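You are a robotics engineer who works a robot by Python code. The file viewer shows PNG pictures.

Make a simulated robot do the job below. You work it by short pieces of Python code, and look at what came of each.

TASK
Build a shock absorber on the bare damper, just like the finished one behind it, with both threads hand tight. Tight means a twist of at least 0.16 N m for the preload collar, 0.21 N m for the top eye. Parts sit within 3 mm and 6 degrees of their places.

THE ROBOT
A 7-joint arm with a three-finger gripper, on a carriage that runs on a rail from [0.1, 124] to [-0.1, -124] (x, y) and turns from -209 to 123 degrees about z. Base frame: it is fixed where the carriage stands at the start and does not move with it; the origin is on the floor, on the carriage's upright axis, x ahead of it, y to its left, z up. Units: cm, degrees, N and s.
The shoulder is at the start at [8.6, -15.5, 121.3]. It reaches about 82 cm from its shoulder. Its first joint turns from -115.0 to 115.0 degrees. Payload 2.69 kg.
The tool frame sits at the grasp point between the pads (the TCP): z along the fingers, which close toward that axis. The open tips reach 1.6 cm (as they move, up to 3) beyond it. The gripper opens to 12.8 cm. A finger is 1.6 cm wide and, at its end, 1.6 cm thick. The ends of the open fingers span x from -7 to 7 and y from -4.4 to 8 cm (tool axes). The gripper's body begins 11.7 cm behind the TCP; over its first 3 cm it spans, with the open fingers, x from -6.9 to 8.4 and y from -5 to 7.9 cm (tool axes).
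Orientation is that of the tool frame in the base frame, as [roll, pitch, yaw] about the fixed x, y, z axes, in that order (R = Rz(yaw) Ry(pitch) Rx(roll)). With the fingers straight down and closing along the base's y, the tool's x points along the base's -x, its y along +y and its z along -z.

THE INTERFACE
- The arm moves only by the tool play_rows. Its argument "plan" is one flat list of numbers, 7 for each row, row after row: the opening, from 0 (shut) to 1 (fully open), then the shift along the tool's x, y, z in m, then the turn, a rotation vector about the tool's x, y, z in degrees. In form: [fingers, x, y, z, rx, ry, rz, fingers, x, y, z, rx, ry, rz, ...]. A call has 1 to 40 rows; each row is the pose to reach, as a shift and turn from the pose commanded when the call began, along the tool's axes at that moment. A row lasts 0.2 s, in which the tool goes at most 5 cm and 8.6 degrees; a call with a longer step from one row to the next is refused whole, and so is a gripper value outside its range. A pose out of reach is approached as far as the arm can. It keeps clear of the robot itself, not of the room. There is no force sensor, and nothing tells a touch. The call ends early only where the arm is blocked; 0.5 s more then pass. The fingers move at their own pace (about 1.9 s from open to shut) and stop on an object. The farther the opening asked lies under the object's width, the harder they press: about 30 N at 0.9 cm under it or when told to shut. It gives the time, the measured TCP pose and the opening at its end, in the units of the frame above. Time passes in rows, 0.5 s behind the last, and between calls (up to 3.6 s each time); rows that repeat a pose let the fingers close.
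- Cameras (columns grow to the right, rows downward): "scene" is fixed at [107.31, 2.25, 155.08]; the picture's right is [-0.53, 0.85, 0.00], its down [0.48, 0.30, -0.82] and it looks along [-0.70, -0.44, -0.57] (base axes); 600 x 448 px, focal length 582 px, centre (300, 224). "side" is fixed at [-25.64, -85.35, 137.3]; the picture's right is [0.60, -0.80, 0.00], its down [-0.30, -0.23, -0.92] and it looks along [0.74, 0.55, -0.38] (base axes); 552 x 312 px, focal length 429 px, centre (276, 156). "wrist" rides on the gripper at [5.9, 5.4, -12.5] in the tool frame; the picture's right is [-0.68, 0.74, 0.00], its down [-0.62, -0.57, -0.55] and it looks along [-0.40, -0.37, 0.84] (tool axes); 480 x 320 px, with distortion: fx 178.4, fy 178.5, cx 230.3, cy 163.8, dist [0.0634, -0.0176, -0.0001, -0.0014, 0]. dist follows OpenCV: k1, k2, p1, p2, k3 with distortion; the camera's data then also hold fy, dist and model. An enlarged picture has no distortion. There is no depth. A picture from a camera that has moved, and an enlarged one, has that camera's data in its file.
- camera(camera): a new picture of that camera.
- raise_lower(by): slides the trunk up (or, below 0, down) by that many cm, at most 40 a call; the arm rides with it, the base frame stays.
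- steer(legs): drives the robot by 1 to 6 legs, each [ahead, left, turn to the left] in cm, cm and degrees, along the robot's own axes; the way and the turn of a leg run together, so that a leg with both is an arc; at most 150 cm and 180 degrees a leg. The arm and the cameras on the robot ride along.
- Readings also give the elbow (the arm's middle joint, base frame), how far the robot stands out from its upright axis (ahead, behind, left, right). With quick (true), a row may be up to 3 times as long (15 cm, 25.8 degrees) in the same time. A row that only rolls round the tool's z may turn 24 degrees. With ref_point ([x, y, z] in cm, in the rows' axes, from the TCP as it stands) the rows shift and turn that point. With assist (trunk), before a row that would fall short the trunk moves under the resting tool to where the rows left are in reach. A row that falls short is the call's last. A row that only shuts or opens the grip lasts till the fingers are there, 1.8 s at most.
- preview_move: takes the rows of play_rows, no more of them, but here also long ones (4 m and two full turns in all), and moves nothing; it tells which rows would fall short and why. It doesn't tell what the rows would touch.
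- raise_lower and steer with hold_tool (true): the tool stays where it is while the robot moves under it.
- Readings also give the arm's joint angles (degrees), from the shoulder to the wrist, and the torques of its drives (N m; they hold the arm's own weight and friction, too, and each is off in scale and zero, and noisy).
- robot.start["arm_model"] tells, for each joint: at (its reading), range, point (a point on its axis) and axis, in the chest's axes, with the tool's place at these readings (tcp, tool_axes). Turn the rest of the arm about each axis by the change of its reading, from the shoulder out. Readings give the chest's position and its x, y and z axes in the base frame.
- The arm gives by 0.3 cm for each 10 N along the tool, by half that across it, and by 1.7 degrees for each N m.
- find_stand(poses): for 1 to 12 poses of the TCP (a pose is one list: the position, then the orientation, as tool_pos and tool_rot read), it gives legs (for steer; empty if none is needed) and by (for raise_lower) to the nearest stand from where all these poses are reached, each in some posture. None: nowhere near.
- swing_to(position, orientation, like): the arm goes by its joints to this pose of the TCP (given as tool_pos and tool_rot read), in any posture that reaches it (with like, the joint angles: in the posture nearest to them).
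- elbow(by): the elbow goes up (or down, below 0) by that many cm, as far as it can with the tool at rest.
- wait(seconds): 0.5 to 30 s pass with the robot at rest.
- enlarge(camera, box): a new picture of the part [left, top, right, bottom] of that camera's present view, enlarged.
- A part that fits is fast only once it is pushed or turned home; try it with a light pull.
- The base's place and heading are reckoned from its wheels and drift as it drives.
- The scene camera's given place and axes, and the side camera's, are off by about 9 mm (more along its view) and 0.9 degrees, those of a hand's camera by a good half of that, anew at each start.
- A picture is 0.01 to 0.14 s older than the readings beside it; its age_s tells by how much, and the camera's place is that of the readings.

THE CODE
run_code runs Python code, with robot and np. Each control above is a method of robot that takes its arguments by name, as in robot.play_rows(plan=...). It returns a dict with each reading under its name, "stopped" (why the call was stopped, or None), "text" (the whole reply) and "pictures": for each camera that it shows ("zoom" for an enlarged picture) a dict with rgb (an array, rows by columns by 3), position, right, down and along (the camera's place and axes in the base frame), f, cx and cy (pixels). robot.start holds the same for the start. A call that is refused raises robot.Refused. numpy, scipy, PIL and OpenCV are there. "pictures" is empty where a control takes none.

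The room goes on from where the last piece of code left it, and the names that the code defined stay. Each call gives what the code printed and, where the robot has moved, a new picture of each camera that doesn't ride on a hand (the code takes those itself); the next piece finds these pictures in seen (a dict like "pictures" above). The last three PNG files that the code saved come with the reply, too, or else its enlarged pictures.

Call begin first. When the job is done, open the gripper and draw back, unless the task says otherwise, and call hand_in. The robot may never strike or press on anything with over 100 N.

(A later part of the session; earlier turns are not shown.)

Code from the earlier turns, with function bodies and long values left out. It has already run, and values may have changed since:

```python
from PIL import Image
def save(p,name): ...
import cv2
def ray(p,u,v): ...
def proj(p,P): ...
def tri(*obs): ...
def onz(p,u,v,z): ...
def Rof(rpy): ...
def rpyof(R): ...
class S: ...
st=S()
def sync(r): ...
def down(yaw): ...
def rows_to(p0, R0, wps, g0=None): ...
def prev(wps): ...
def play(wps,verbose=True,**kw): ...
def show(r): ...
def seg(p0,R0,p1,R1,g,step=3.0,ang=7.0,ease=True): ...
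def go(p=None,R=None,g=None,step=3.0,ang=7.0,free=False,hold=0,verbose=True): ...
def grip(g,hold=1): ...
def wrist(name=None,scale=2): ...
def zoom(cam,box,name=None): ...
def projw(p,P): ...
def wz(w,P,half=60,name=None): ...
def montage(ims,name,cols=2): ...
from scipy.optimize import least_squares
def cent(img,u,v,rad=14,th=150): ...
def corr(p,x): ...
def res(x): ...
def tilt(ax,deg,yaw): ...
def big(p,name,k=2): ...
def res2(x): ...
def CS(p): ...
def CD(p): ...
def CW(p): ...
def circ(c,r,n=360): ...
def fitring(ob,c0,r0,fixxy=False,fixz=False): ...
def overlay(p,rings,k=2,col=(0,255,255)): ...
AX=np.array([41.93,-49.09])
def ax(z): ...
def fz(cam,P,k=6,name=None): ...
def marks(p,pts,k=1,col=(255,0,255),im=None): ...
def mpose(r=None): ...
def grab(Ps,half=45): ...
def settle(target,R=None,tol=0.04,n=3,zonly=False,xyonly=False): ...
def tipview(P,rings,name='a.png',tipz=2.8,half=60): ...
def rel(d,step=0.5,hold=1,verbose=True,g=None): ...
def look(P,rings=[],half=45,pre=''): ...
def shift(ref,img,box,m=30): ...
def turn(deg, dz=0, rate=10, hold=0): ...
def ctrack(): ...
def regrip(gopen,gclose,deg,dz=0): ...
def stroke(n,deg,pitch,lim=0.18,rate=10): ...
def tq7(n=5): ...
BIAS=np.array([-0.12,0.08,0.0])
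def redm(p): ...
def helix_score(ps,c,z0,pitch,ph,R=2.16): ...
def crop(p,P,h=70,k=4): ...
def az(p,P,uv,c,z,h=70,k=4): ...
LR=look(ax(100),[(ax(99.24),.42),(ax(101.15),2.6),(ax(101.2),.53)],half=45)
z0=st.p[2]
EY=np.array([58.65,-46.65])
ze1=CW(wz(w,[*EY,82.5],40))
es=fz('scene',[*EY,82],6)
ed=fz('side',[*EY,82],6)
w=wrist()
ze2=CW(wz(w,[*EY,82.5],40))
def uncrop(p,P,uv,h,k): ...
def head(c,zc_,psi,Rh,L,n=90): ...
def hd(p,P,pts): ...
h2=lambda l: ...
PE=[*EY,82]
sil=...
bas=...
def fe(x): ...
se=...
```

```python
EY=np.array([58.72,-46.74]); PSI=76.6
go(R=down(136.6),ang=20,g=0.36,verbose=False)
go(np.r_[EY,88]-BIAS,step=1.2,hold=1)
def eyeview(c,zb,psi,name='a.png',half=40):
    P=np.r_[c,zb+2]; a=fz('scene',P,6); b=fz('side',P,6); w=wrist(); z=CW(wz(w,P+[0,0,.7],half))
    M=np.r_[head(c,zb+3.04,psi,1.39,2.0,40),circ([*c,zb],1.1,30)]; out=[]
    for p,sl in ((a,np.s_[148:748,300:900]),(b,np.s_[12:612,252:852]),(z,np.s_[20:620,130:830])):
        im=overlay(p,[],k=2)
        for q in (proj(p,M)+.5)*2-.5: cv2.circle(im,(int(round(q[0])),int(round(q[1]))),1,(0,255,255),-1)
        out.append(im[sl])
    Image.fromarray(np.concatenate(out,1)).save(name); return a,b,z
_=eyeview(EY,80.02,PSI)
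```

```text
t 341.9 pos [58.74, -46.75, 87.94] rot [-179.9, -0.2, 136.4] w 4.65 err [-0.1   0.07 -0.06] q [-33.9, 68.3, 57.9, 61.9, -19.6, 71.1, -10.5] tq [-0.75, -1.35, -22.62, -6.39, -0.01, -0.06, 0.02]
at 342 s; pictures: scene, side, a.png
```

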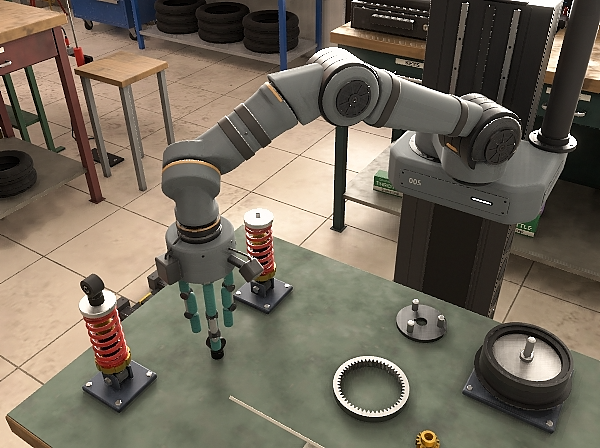

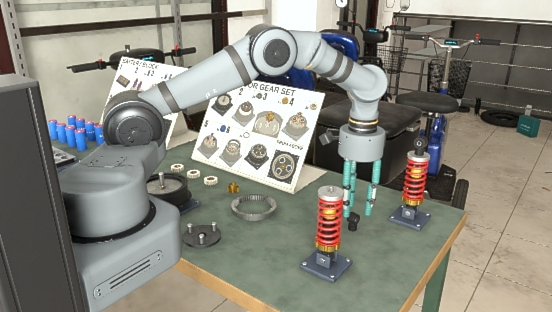

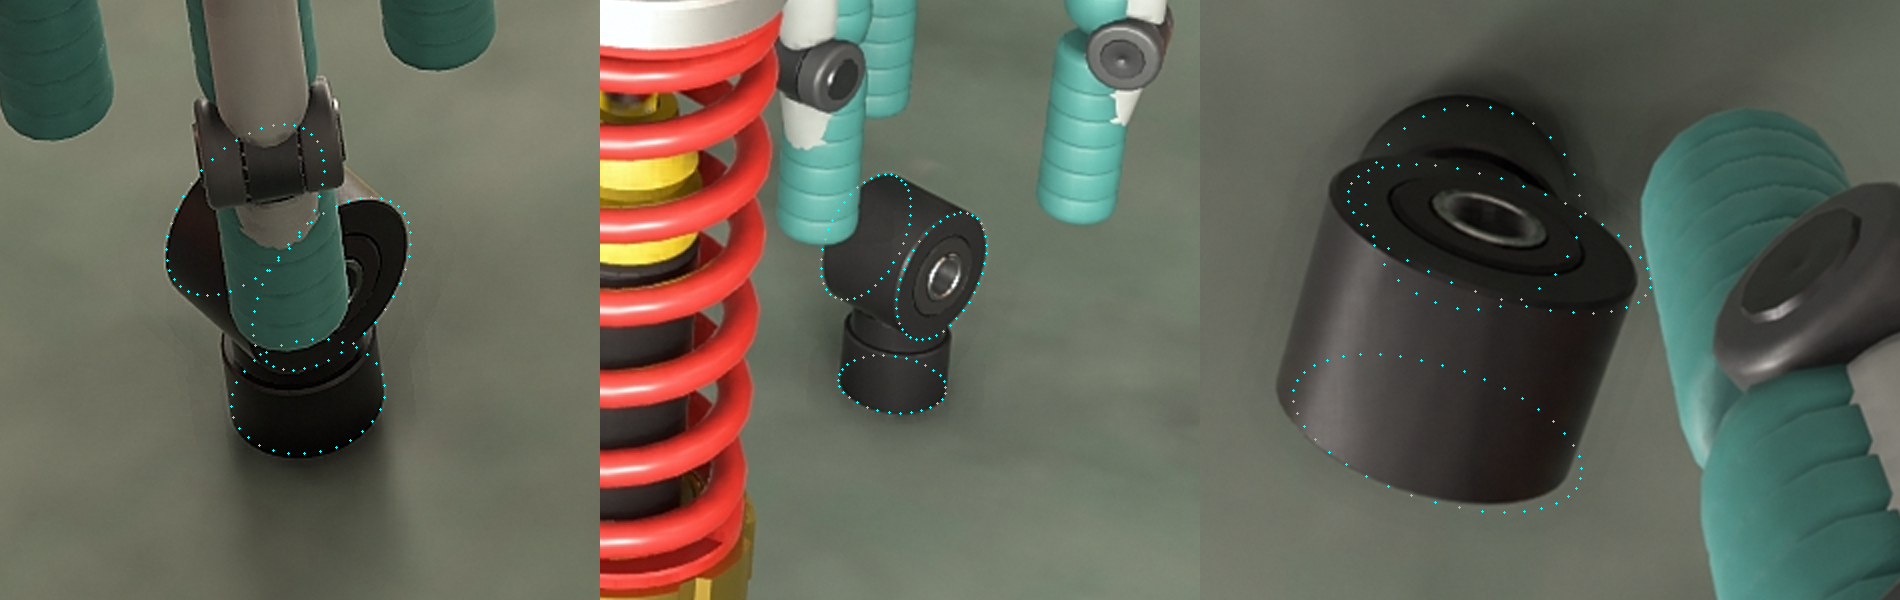

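```python
rel([-0.2,0.09,0],verbose=False)
go([st.p[0],st.p[1],83.8],step=0.8,hold=1)
grip(0.28,2); e1=eyeview(EY,80.02,PSI,'b.png')
for g in [0.25,0.22,0.19,0.16]: r=grip(g,2)
e2=eyeview(EY,80.02,PSI)
```

```text
t 344.5 pos [58.49, -46.68, 83.71] rot [-179.9, -0.2, 136.4] w 4.65 err [-0.15  0.05 -0.09] q [-35.2, 69.8, 62.7, 62.3, -17.6, 64.7, -8.6] tq [-1.2, -0.7, -22.86, -5.99, 0.02, -0.1, 0.06]
t 345.2 pos [58.49, -46.68, 83.7] rot [-179.9, -0.1, 136.4] w 3.52 err [-0.15  0.05 -0.1 ] q [-35.2, 69.8, 62.7, 62.3, -17.6, 64.6, -8.6] tq [-1.0, -0.85, -23.27, -6.02, -0.08, -0.02, 0.03]
t 345.8 pos [58.49, -46.68, 83.7] rot [-179.9, -0.1, 136.4] w 3.25 err [-0.15  0.05 -0.1 ] q [-35.2, 69.8, 62.7, 62.3, -17.6, 64.6, -8.6] tq [-0.98, -0.89, -23.03, -5.96, -0.05, -0.03, 0.03]
t 346.6 pos [58.49, -46.68, 83.7] rot [-179.9, -0.2, 136.4] w 2.85 err [-0.15  0.05 -0.1 ] q [-35.2, 69.8, 62.7, 62.3, -17.6, 64.6, -8.6] tq [-1.02, -0.98, -23.06, -5.93, -0.06, -0.01, 0.03]
t 347.4 pos [58.5, -46.68, 83.7] rot [-179.9, -0.1, 136.4] w 2.59 err [-0.14  0.05 -0.1 ] q [-35.2, 69.8, 62.7, 62.3, -17.6, 64.6, -8.6] tq [-0.97, -0.79, -23.12, -5.71, -0.11, 0.02, 0.03]
t 348.2 pos [58.51, -46.68, 83.7] rot [-179.9, -0.1, 136.4] w 2.59 err [-0.13  0.05 -0.1 ] q [-35.2, 69.8, 62.7, 62.3, -17.6, 64.6, -8.6] tq [-1.08, -0.7, -22.97, -5.73, -0.09, 0.02, 0.02]
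at 348 s; pictures: scene, side, b.png, a.png
```

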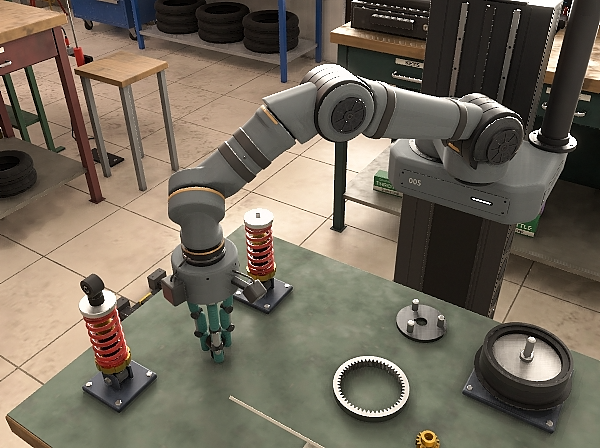

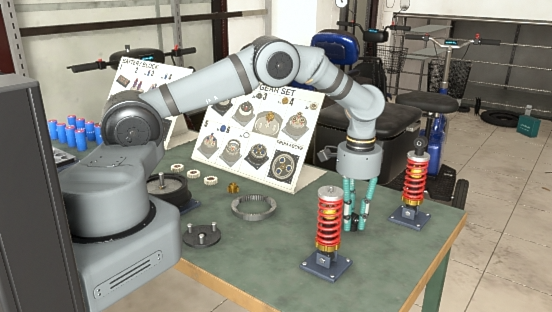

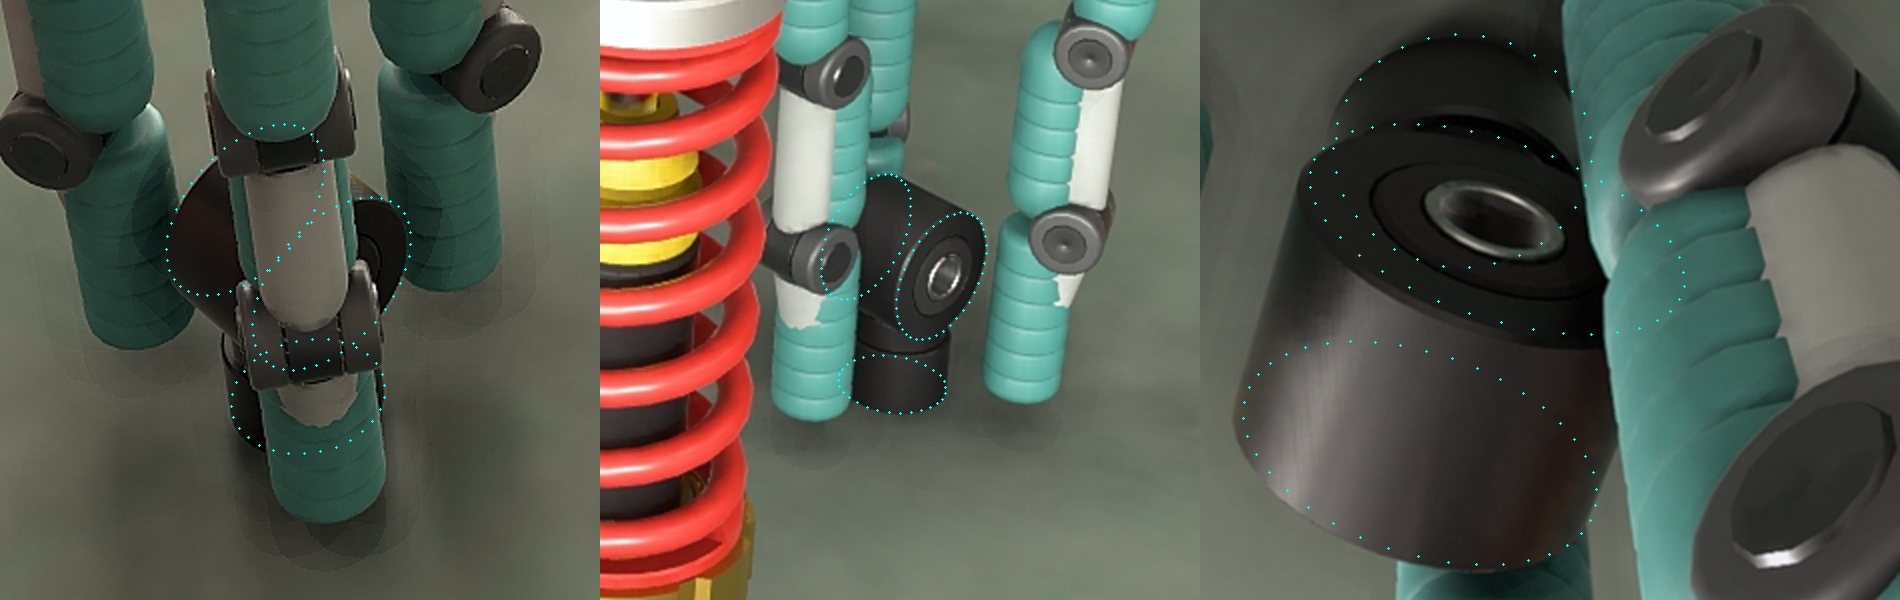

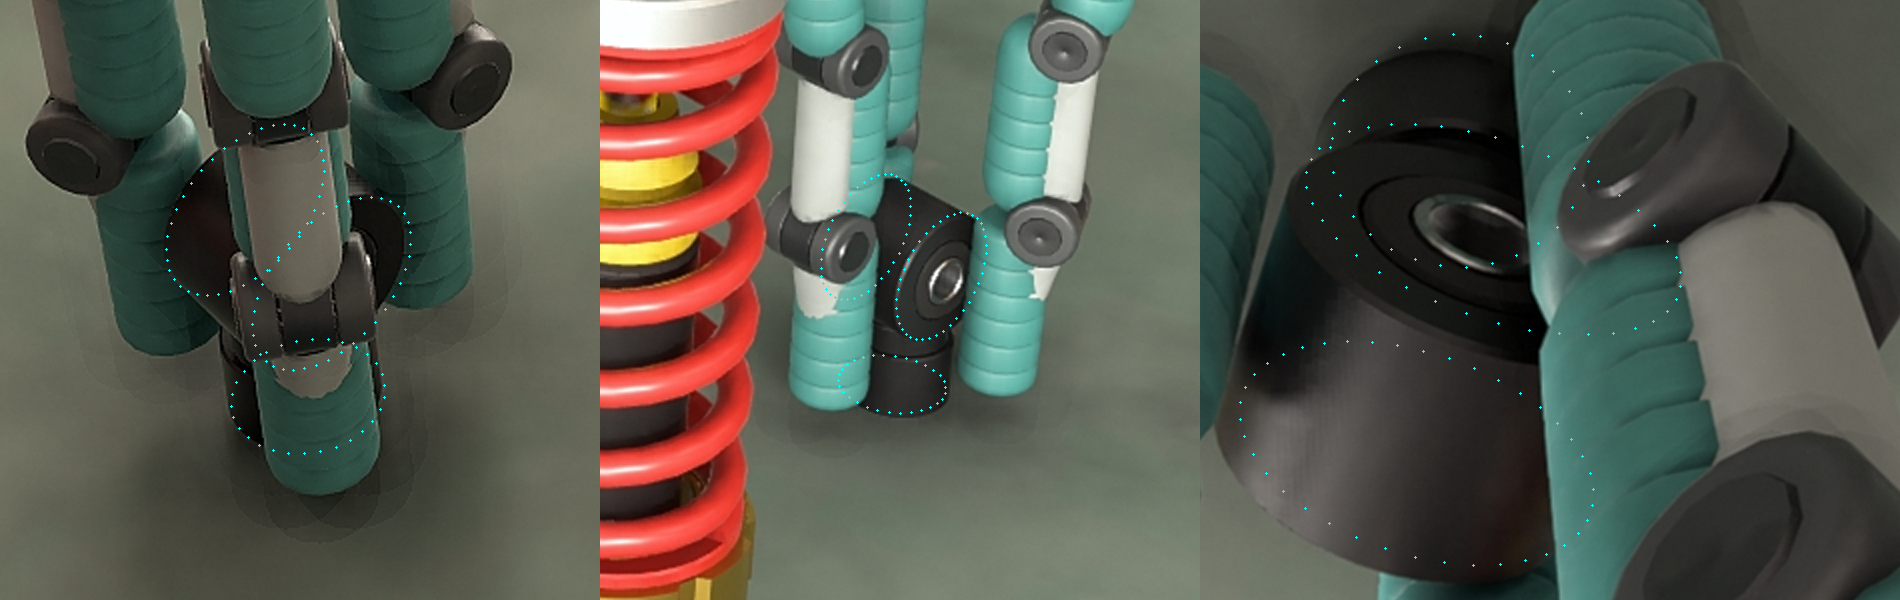

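```python
grip(0.125,2)
go([st.p[0],st.p[1],88],step=1,verbose=False)
go([st.p[0],st.p[1],106],step=2.5,verbose=False)
AXc=np.array([42.05,-49.12])
go([*AXc,106],down(240),step=2,hold=1)
r=go([*AXc,103.6],step=0.8,hold=2)
E1=eyeview(AX,99.85,0)
```

```text
t 349.0 pos [58.52, -46.68, 83.7] rot [-179.9, -0.1, 136.4] w 2.59 err [-0.12  0.05 -0.1 ] q [-35.2, 69.8, 62.7, 62.3, -17.6, 64.6, -8.6] tq [-1.02, -0.74, -22.93, -5.64, -0.07, 0.03, 0.03]
t 357.3 pos [41.84, -49.06, 105.85] rot [179.9, 0.0, -120.1] w 2.59 err [-0.21  0.06 -0.15] q [-21.0, 72.1, 15.2, 96.2, -23.3, 81.4, -134.2] tq [-1.33, -0.74, -14.34, -6.41, -0.1, -0.08, 0.08]
t 359.0 pos [41.88, -49.03, 103.56] rot [179.9, 0.0, -120.1] w 2.59 err [-0.17  0.09 -0.04] q [-22.4, 73.7, 17.2, 99.3, -21.0, 75.0, -132.1] tq [-1.07, -0.84, -14.78, -6.4, -0.15, 0.02, 0.04]
at 359 s; pictures: scene, side, a.png
```

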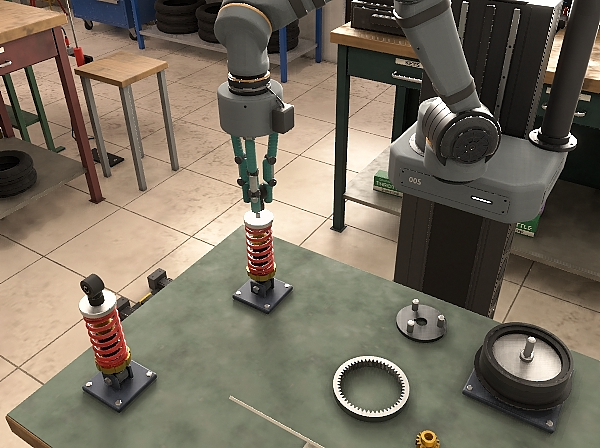

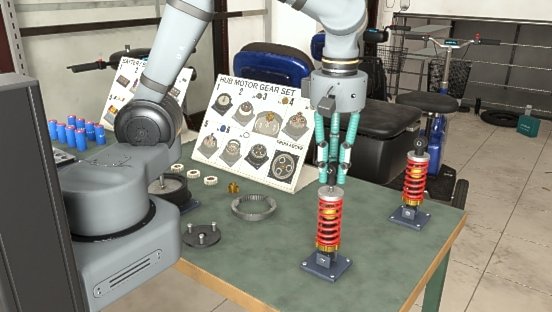

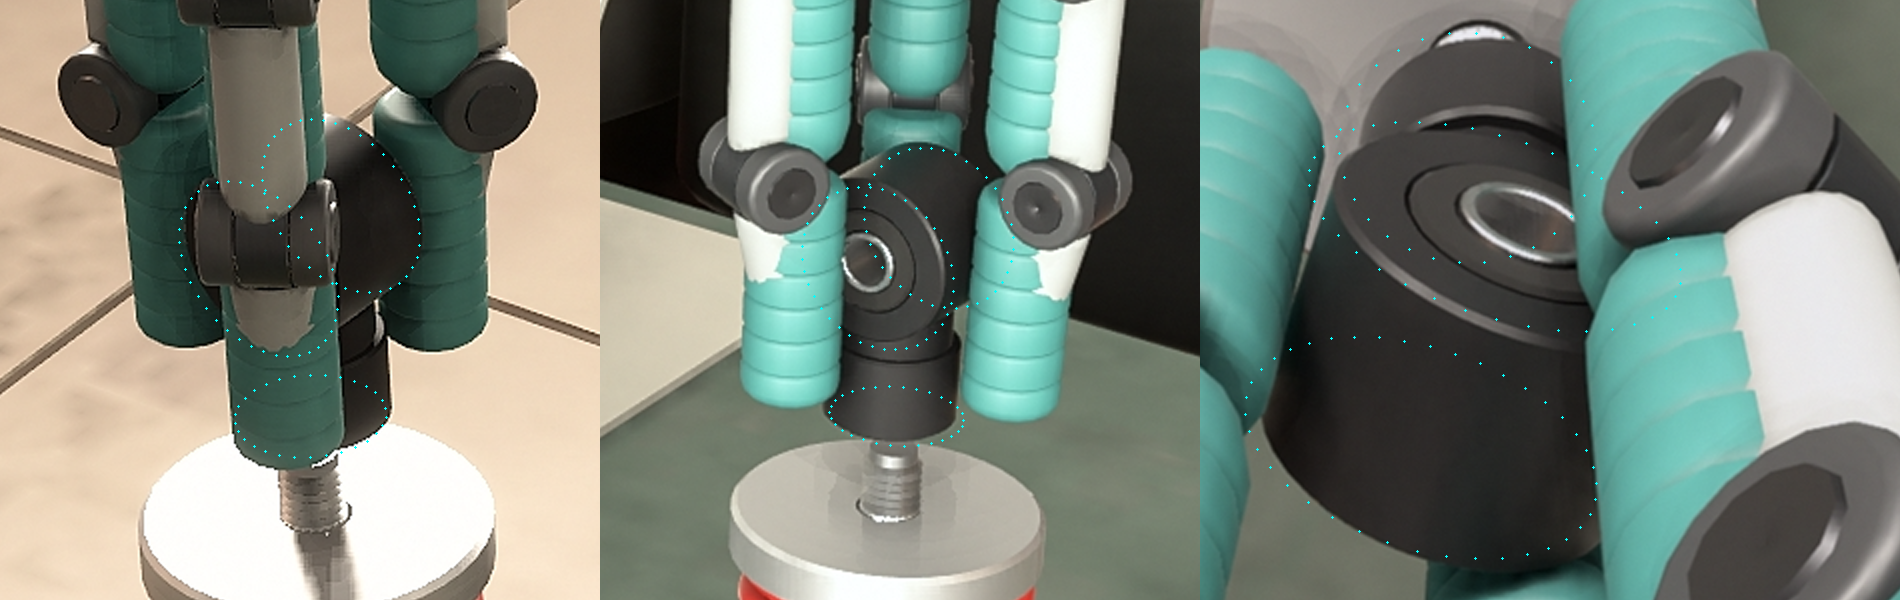

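```python
rel([-0.02,-0.12,0],step=0.2,hold=1)
rel([0,0,-0.25],step=0.2,hold=1)
E1=eyeview(AX,99.62,0)
```

```text
t 359.9 pos [41.85, -49.2, 103.43] rot [179.8, 0.0, -120.2] w 2.59 err [-0.18  0.04 -0.17] q [-22.3, 73.7, 17.2, 99.3, -21.0, 75.0, -132.2] tq [-1.33, -0.68, -14.92, -6.2, -0.08, -0.09, 0.06]
t 360.7 pos [41.88, -49.07, 103.25] rot [180.0, -0.1, -120.1] w 2.59 err [-0.15  0.17 -0.1 ] q [-22.4, 73.9, 17.4, 99.6, -20.8, 74.4, -132.1] tq [-1.4, -0.47, -14.01, -6.11, -0.02, -0.08, 0.07]
at 361 s; pictures: scene, side, a.png
```

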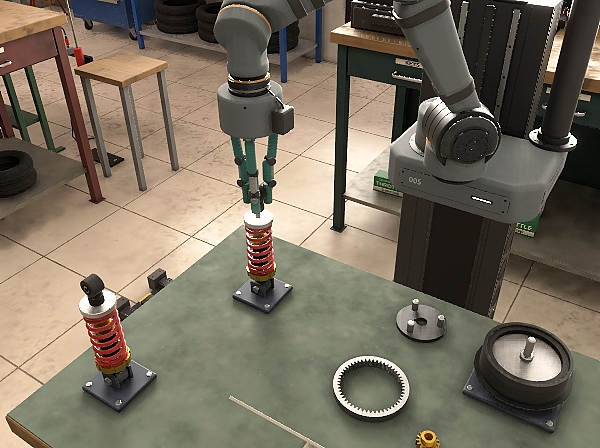

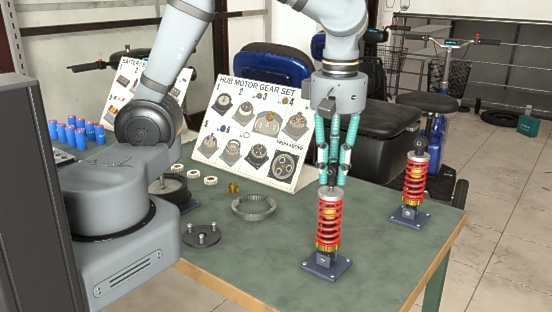

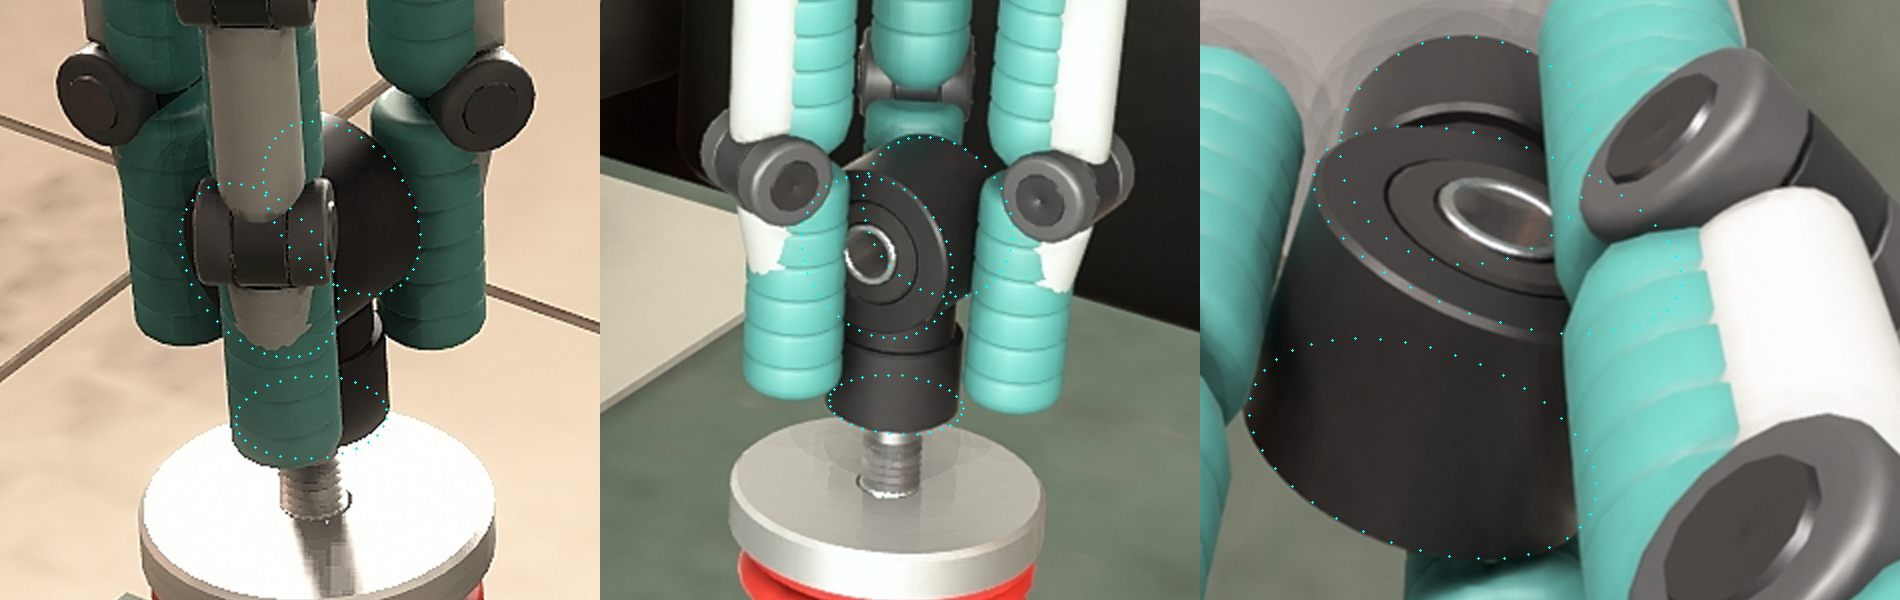

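```python
rel([0,-0.02,0],verbose=False)
z0=st.p[2]; PE1=np.r_[AX,99.62+2]
for dz in [0.25,0.15,0.15,0.12,0.12,0.12,0.12,0.12,0.12]:
    r=rel([0,0,-dz],step=0.2,verbose=False)
    b=fz('side',PE1,6); d=shift(E1[1]['rgb'],b['rgb'],(195,80,245,120),m=45); d2=shift(E1[1]['rgb'],b['rgb'],(252,112,282,155),m=45)
    print('   cmd',round(z0-st.p[2],2),'finger',d[0]/28,'eye',d2[0]/28,r['joint torques'])
    if (z0-st.p[2])-d2[0][1]/28>0.12: print('contact'); break
zb=99.62-d2[0][1]/28; print(zb,st.p)
E2=eyeview(AX,zb,0)
```

```text
cmd 0.25 finger [0.01 0.25] eye [0.01 0.23] [-1.27, -0.38, -14.76, -6.04, -0.04, -0.04, 0.06]
   cmd 0.4 finger [0.  0.4] eye [0.   0.39] [-1.4, -0.5, -14.68, -6.3, -0.05, -0.06, 0.08]
   cmd 0.55 finger [0.   0.54] eye [0.   0.53] [-1.21, -0.78, -14.51, -6.24, -0.2, 0.02, 0.05]
   cmd 0.67 finger [0.02 0.58] eye [0.03 0.57] [-0.28, 0.3, -13.33, -4.87, -0.75, 0.09, 0.0]
   cmd 0.79 finger [0.03 0.59] eye [0.03 0.57] [-0.21, 0.55, -11.89, -4.17, -0.89, -0.04, -0.01]
contact
99.04899334434022 [ 42.03 -49.26 102.56]
at 364 s; pictures: scene, side, a.png
```

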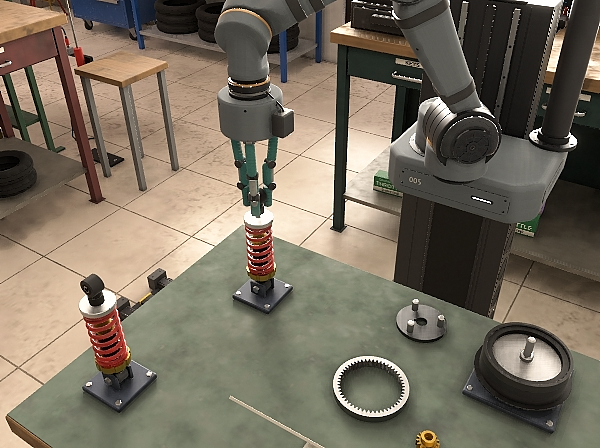

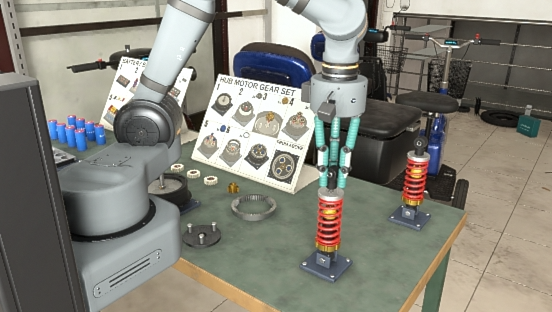

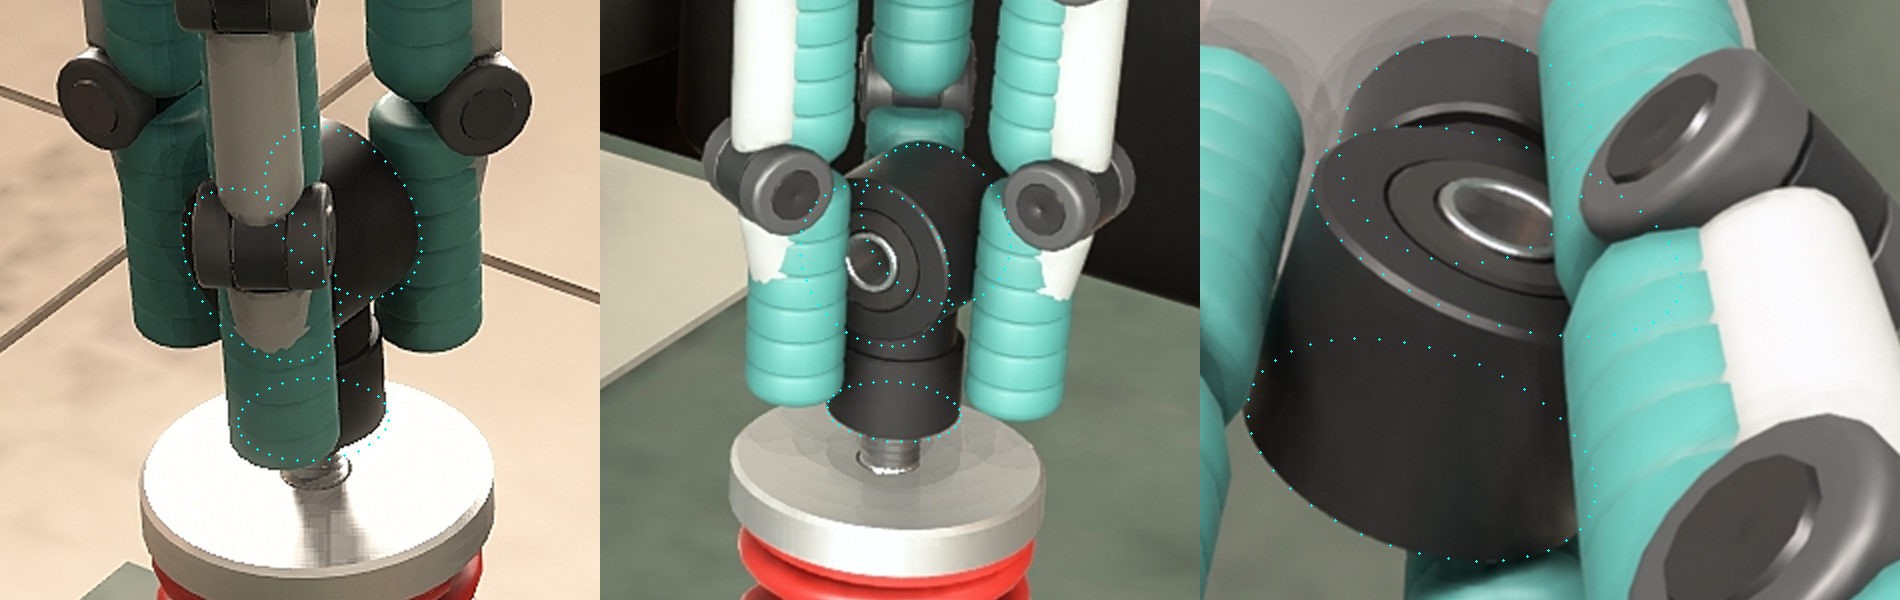

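```python
AXe=np.array([42.08,-49.14]); st.yaw=240.0; st.h=0.0; st.tot=0
st.et=down(240).T@np.array([0.02,0.12,0])
def epose(yaw,z): 
    R=down(yaw); return np.r_[AXe,z]-R@st.et, R
def eturn(deg,pitch,rate=10,hold=0,quiet=False):
    n=max(1,int(np.ceil(abs(deg)/rate))); z=st.p[2]
    wps=[(*epose(st.yaw-deg*k/n,z-pitch*deg/360*k/n),st.g) for k in range(1,n+1)]
    r=play(wps+[wps[-1]]*hold,False); st.yaw-=deg; st.tot+=deg; st.h-=deg
    ye=(r['tool_rot'][2]-st.yaw+180)%360-180
    if not quiet: print('tot %d yaw %.1f lag %.1f zc %.2f err'%(st.tot,st.yaw,ye,st.p[2]),np.array(r['tool_pos'])-st.p,'w',r['grip_width'],'q7',r['joint angles'][6],'tq',r['joint torques'])
    return r
def estroke(n,deg,pitch,lim=0.17,quiet=False):
    ts=[]
    for i in range(n):
        r=eturn(deg,pitch,quiet=quiet); ts.append(r['joint torques'][6])
        if ts[-1]>lim: print('TORQUE',ts); return True
    print('tot',st.tot,'tq7',ts,'last',r['joint torques'],'err',np.array(r['tool_pos'])-st.p,'w',r['grip_width'])
    return False
PEf=np.r_[AX,101.0]
def fingerz(ref):
    b=fz('side',PEf,6); d=shift(ref['rgb'],b['rgb'],(195,80,245,120),m=45); print('   finger shift',d[0]/28,round(float(d[1]),2)); return b
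go(*epose(240,102.65),step=0.2,hold=1)
refE=fz('side',PEf,6)
estroke(4,30,0.15); fingerz(refE); estroke(4,30,0.15); fingerz(refE)
E3=eyeview(AX,98.95,st.h)
```

```text
t 364.6 pos [41.93, -49.14, 102.59] rot [179.9, 0.0, -120.3] w 2.59 err [-0.13  0.12 -0.06] q [-22.8, 74.2, 18.1, 100.3, -20.2, 72.7, -131.5] tq [-0.5, 0.4, -15.3, -6.22, -0.4, -0.08, -0.03]
tot 30 yaw 210.0 lag -0.1 zc 102.64 err [-0.07 -0.03 -0.11] w 2.59 q7 -102.0 tq [-0.56, 0.68, -15.91, -7.33, -0.81, -0.22, 0.08]
tot 60 yaw 180.0 lag -0.3 zc 102.62 err [-0.09 -0.03 -0.11] w 2.59 q7 -72.9 tq [0.16, -0.03, -16.7, -6.47, -0.76, -0.09, 0.01]
tot 90 yaw 150.0 lag -0.2 zc 102.61 err [-0.05  0.04 -0.1 ] w 2.59 q7 -43.1 tq [-0.28, 0.65, -17.27, -7.13, -0.75, -0.19, 0.09]
tot 120 yaw 120.0 lag 0.0 zc 102.60 err [-0.11  0.02 -0.24] w 2.59 q7 -13.4 tq [-0.03, 1.43, -17.12, -7.55, -1.08, -0.38, 0.08]
tot 120 tq7 [0.08, 0.01, 0.09, 0.08] last [-0.03, 1.43, -17.12, -7.55, -1.08, -0.38, 0.08] err [-0.11  0.02 -0.24] w 2.59
   finger shift [-0.24  0.06] 0.97
tot 150 yaw 90.0 lag -0.1 zc 102.59 err [-0.12  0.04 -0.24] w 2.59 q7 16.8 tq [-0.27, 1.22, -16.71, -7.36, -1.01, -0.2, 0.07]
tot 180 yaw 60.0 lag -0.3 zc 102.57 err [-0.16  0.13 -0.12] w 2.59 q7 46.8 tq [-0.03, 1.57, -17.21, -7.41, -1.18, -0.32, 0.05]
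tot 210 yaw 30.0 lag 0.0 zc 102.56 err [-0.16  0.08 -0.07] w 2.59 q7 76.1 tq [-0.04, 1.63, -17.8, -7.11, -1.07, -0.34, 0.07]
tot 240 yaw 0.0 lag 0.0 zc 102.55 err [-0.14  0.08 -0.07] w 2.59 q7 105.9 tq [-0.33, 1.22, -17.42, -7.0, -0.93, -0.15, 0.08]
tot 240 tq7 [0.07, 0.05, 0.07, 0.08] last [-0.33, 1.22, -17.42, -7.0, -0.93, -0.15, 0.08] err [-0.14  0.08 -0.07] w 2.59
   finger shift [-0.12  0.02] 0.97
at 372 s; pictures: scene, side, a.png
```

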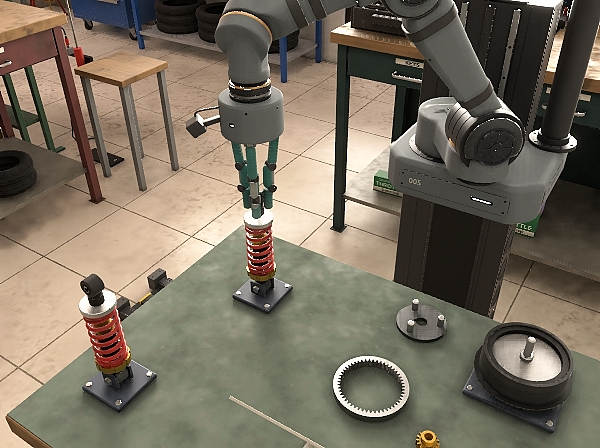

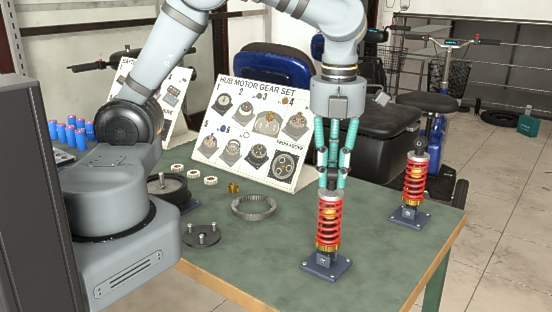

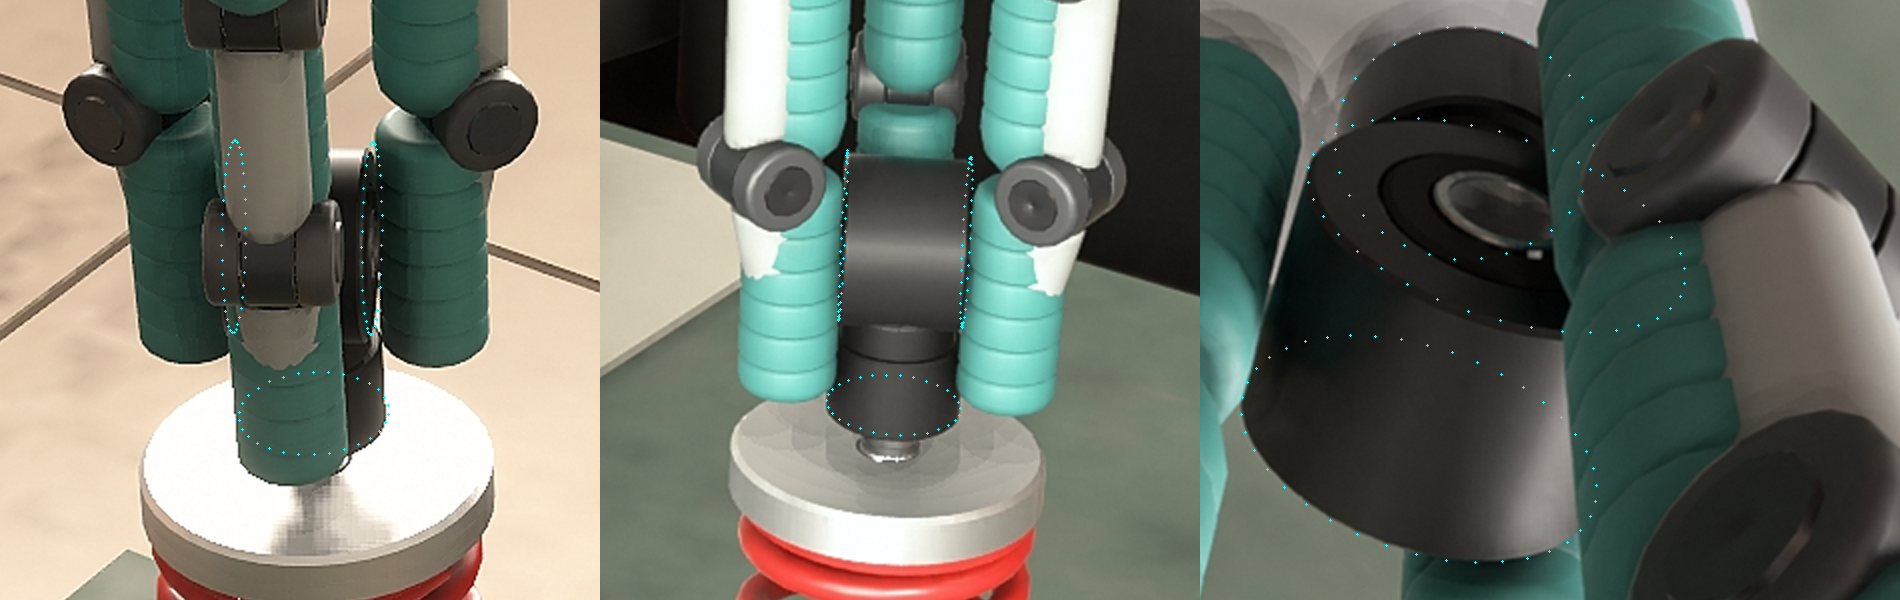

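```python
for d in [(0.06,-0.02),(0.06,-0.02)]:
    AXe=AXe+d; r=go(*epose(st.yaw,st.p[2]),step=0.2,hold=2)
b0=fz('side',PEf,6)
r=rel([0,0,0.15],step=0.1,hold=2); b1=fz('side',PEf,6); print('pull: eye moved',shift(b0['rgb'],b1['rgb'],(245,180,300,225),m=20)[0]/28)
r=rel([0,0,-0.25],step=0.1,hold=2); b1=fz('side',PEf,6); print('back: eye moved',shift(b0['rgb'],b1['rgb'],(245,180,300,225),m=20)[0]/28)
```

```text
t 372.8 pos [42.05, -49.02, 102.48] rot [-179.8, 0.1, -0.1] w 2.59 err [-0.2   0.1  -0.07] q [-36.5, 88.6, 25.1, 88.9, -21.9, 78.0, 105.9] tq [0.05, 0.61, -18.33, -7.79, -1.1, -0.56, 0.1]
t 373.5 pos [42.05, -49.02, 102.48] rot [-179.8, 0.0, -0.1] w 2.59 err [-0.26  0.12 -0.07] q [-36.5, 88.6, 25.1, 88.9, -21.9, 78.0, 105.9] tq [0.23, 0.74, -17.93, -7.93, -0.97, -0.54, 0.06]
t 374.4 pos [41.98, -49.01, 102.43] rot [-179.8, 0.1, -0.1] w 2.59 err [-0.33  0.13 -0.27] q [-36.5, 88.5, 25.1, 88.9, -22.0, 78.0, 106.0] tq [-0.5, -0.05, -19.33, -8.74, -0.45, -0.57, 0.08]
pull: eye moved [ 0.01 -0.  ]
t 375.9 pos [41.97, -49.01, 102.43] rot [-179.9, 0.1, -0.1] w 2.59 err [-0.34  0.13 -0.02] q [-36.5, 88.5, 25.1, 88.9, -22.0, 78.0, 106.0] tq [-0.14, -0.31, -17.01, -7.69, -0.43, -0.56, 0.03]
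back: eye moved [ 0.01 -0.  ]
at 376 s; pictures: scene, side, 693_zoom.png, 695_zoom.png, 697_zoom.png
```

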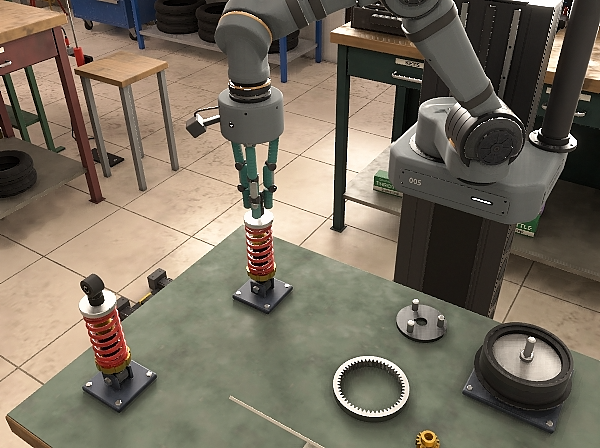

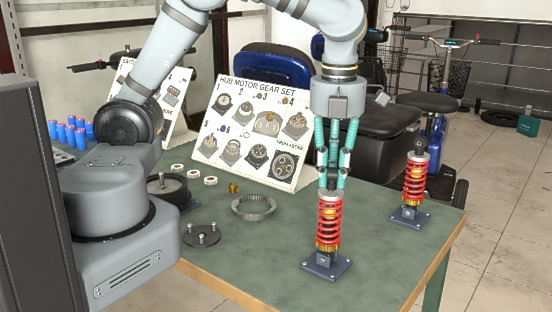

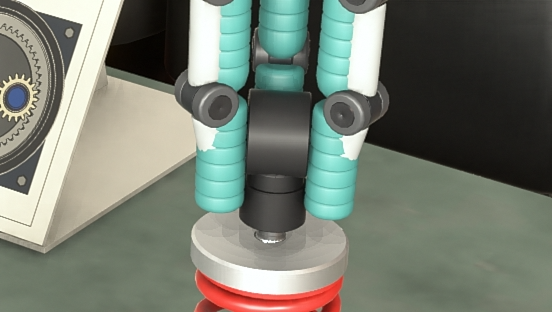

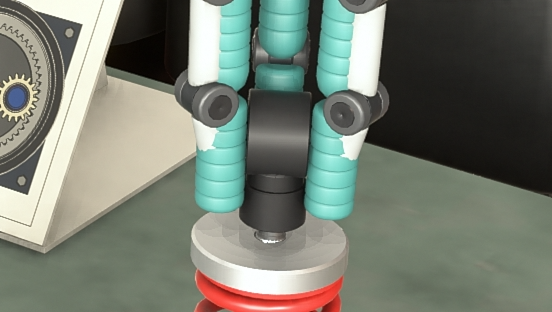

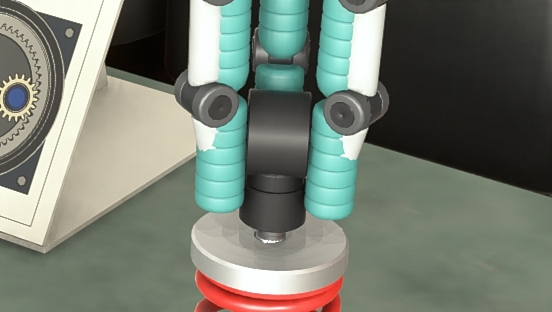

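```python
AXe=np.array([42.07,-49.13]); go(*epose(st.yaw,102.45),step=0.2,hold=1,verbose=False)
estroke(1,30,0.15)
def eregrip(deg,gclose=0.125,dz=0):
    play([(st.p,st.R,0.27),(st.p,st.R,0.37),(st.p,st.R,0.37)],False)
    y1=st.yaw+deg
    fd=[y1-90+120*k for k in range(3)]; off=[((f-(st.h+90))+90)%180-90 for f in fd]; k=int(np.argmin(np.abs(off))); assert abs(off[k])<3,off
    st.et=down(y1).T@(-0.12*np.array([np.cos(np.radians(fd[k])),np.sin(np.radians(fd[k])),0]))
    z=st.p[2]+dz; n=int(np.ceil(abs(deg)/20))
    wps=[(np.r_[AXe,z],down(st.yaw),0.37)]+[(np.r_[AXe,z],down(st.yaw+deg*k/n),0.37) for k in range(1,n+1)]+[(*epose(y1,z),0.37)]*2
    r=play(wps,False); st.yaw=y1
    print('open tq',r['joint torques'],'err',np.array(r['tool_pos'])-st.p)
    r=play([(st.p,st.R,0.25),(st.p,st.R,0.19)]+[(st.p,st.R,gclose)]*2,False); print('closed w',r['grip_width'],'tq',r['joint torques'],'err',np.array(r['tool_pos'])-st.p)
eregrip(300)
E4=eyeview(AX,98.85,st.h,'b.png')
estroke(10,30,0.15)
E4=eyeview(AX,98.72,st.h)
```

```text
tot 270 yaw -30.0 lag -0.1 zc 102.44 err [-0.03  0.12  0.  ] w 2.59 q7 135.9 tq [-0.36, 1.16, -16.82, -6.97, -0.99, -0.3, 0.05]
tot 270 tq7 [0.05] last [-0.36, 1.16, -16.82, -6.97, -0.99, -0.3, 0.05] err [-0.03  0.12  0.  ] w 2.59
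open tq [-0.86, -1.13, -14.09, -6.36, -0.19, 0.05, 0.05] err [-0.13 -0.01 -0.13]
closed w 2.48 tq [-0.73, -0.58, -14.04, -6.01, -0.32, 0.01, 0.04] err [-0.2   0.07 -0.06]
tot 300 yaw 240.0 lag -0.1 zc 102.42 err [-0.09  0.18 -0.17] w 2.48 q7 -131.2 tq [-0.99, -0.47, -13.99, -6.64, -0.44, -0.06, 0.06]
tot 330 yaw 210.0 lag -0.1 zc 102.41 err [-0.16  0.1  -0.15] w 2.48 q7 -101.6 tq [-0.4, 0.98, -14.54, -6.14, -0.81, -0.23, 0.1]
tot 360 yaw 180.0 lag -0.1 zc 102.40 err [-0.15  0.11 -0.1 ] w 2.48 q7 -72.0 tq [-0.36, 0.95, -14.08, -6.24, -0.94, -0.1, 0.06]
tot 390 yaw 150.0 lag 0.0 zc 102.39 err [-0.09  0.21 -0.19] w 2.48 q7 -42.2 tq [-0.43, 1.02, -16.08, -7.22, -0.77, -0.21, 0.08]
tot 420 yaw 120.0 lag -0.4 zc 102.37 err [-0.1   0.14 -0.11] w 2.48 q7 -12.8 tq [0.0, 0.63, -17.25, -6.87, -0.55, -0.17, 0.03]
tot 450 yaw 90.0 lag -0.2 zc 102.36 err [ 0.    0.14 -0.07] w 2.48 q7 16.8 tq [0.1, 2.29, -17.71, -5.9, -1.45, 0.01, 0.04]
tot 480 yaw 60.0 lag -0.1 zc 102.35 err [-0.01  0.06 -0.04] w 2.48 q7 46.4 tq [-0.87, 0.99, -17.26, -6.02, -0.78, 0.2, 0.05]
tot 510 yaw 30.0 lag -0.2 zc 102.34 err [-0.05  0.08 -0.08] w 2.48 q7 76.3 tq [-0.08, 0.37, -17.38, -6.46, -1.24, 0.19, 0.06]
tot 540 yaw 0.0 lag 0.0 zc 102.32 err [ 0.02  0.08 -0.01] w 2.48 q7 105.7 tq [-0.73, 1.25, -18.18, -6.07, -0.88, 0.06, 0.08]
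tot 570 yaw -30.0 lag -0.3 zc 102.31 err [-0.14  0.11 -0.08] w 2.48 q7 135.9 tq [-1.17, -0.3, -18.06, -6.53, -0.57, 0.16, 0.07]
tot 570 tq7 [0.06, 0.1, 0.06, 0.08, 0.03, 0.04, 0.05, 0.06, 0.08, 0.07] last [-1.17, -0.3, -18.06, -6.53, -0.57, 0.16, 0.07] err [-0.14  0.11 -0.08] w 2.48
at 399 s; pictures: scene, side, b.png, a.png
```

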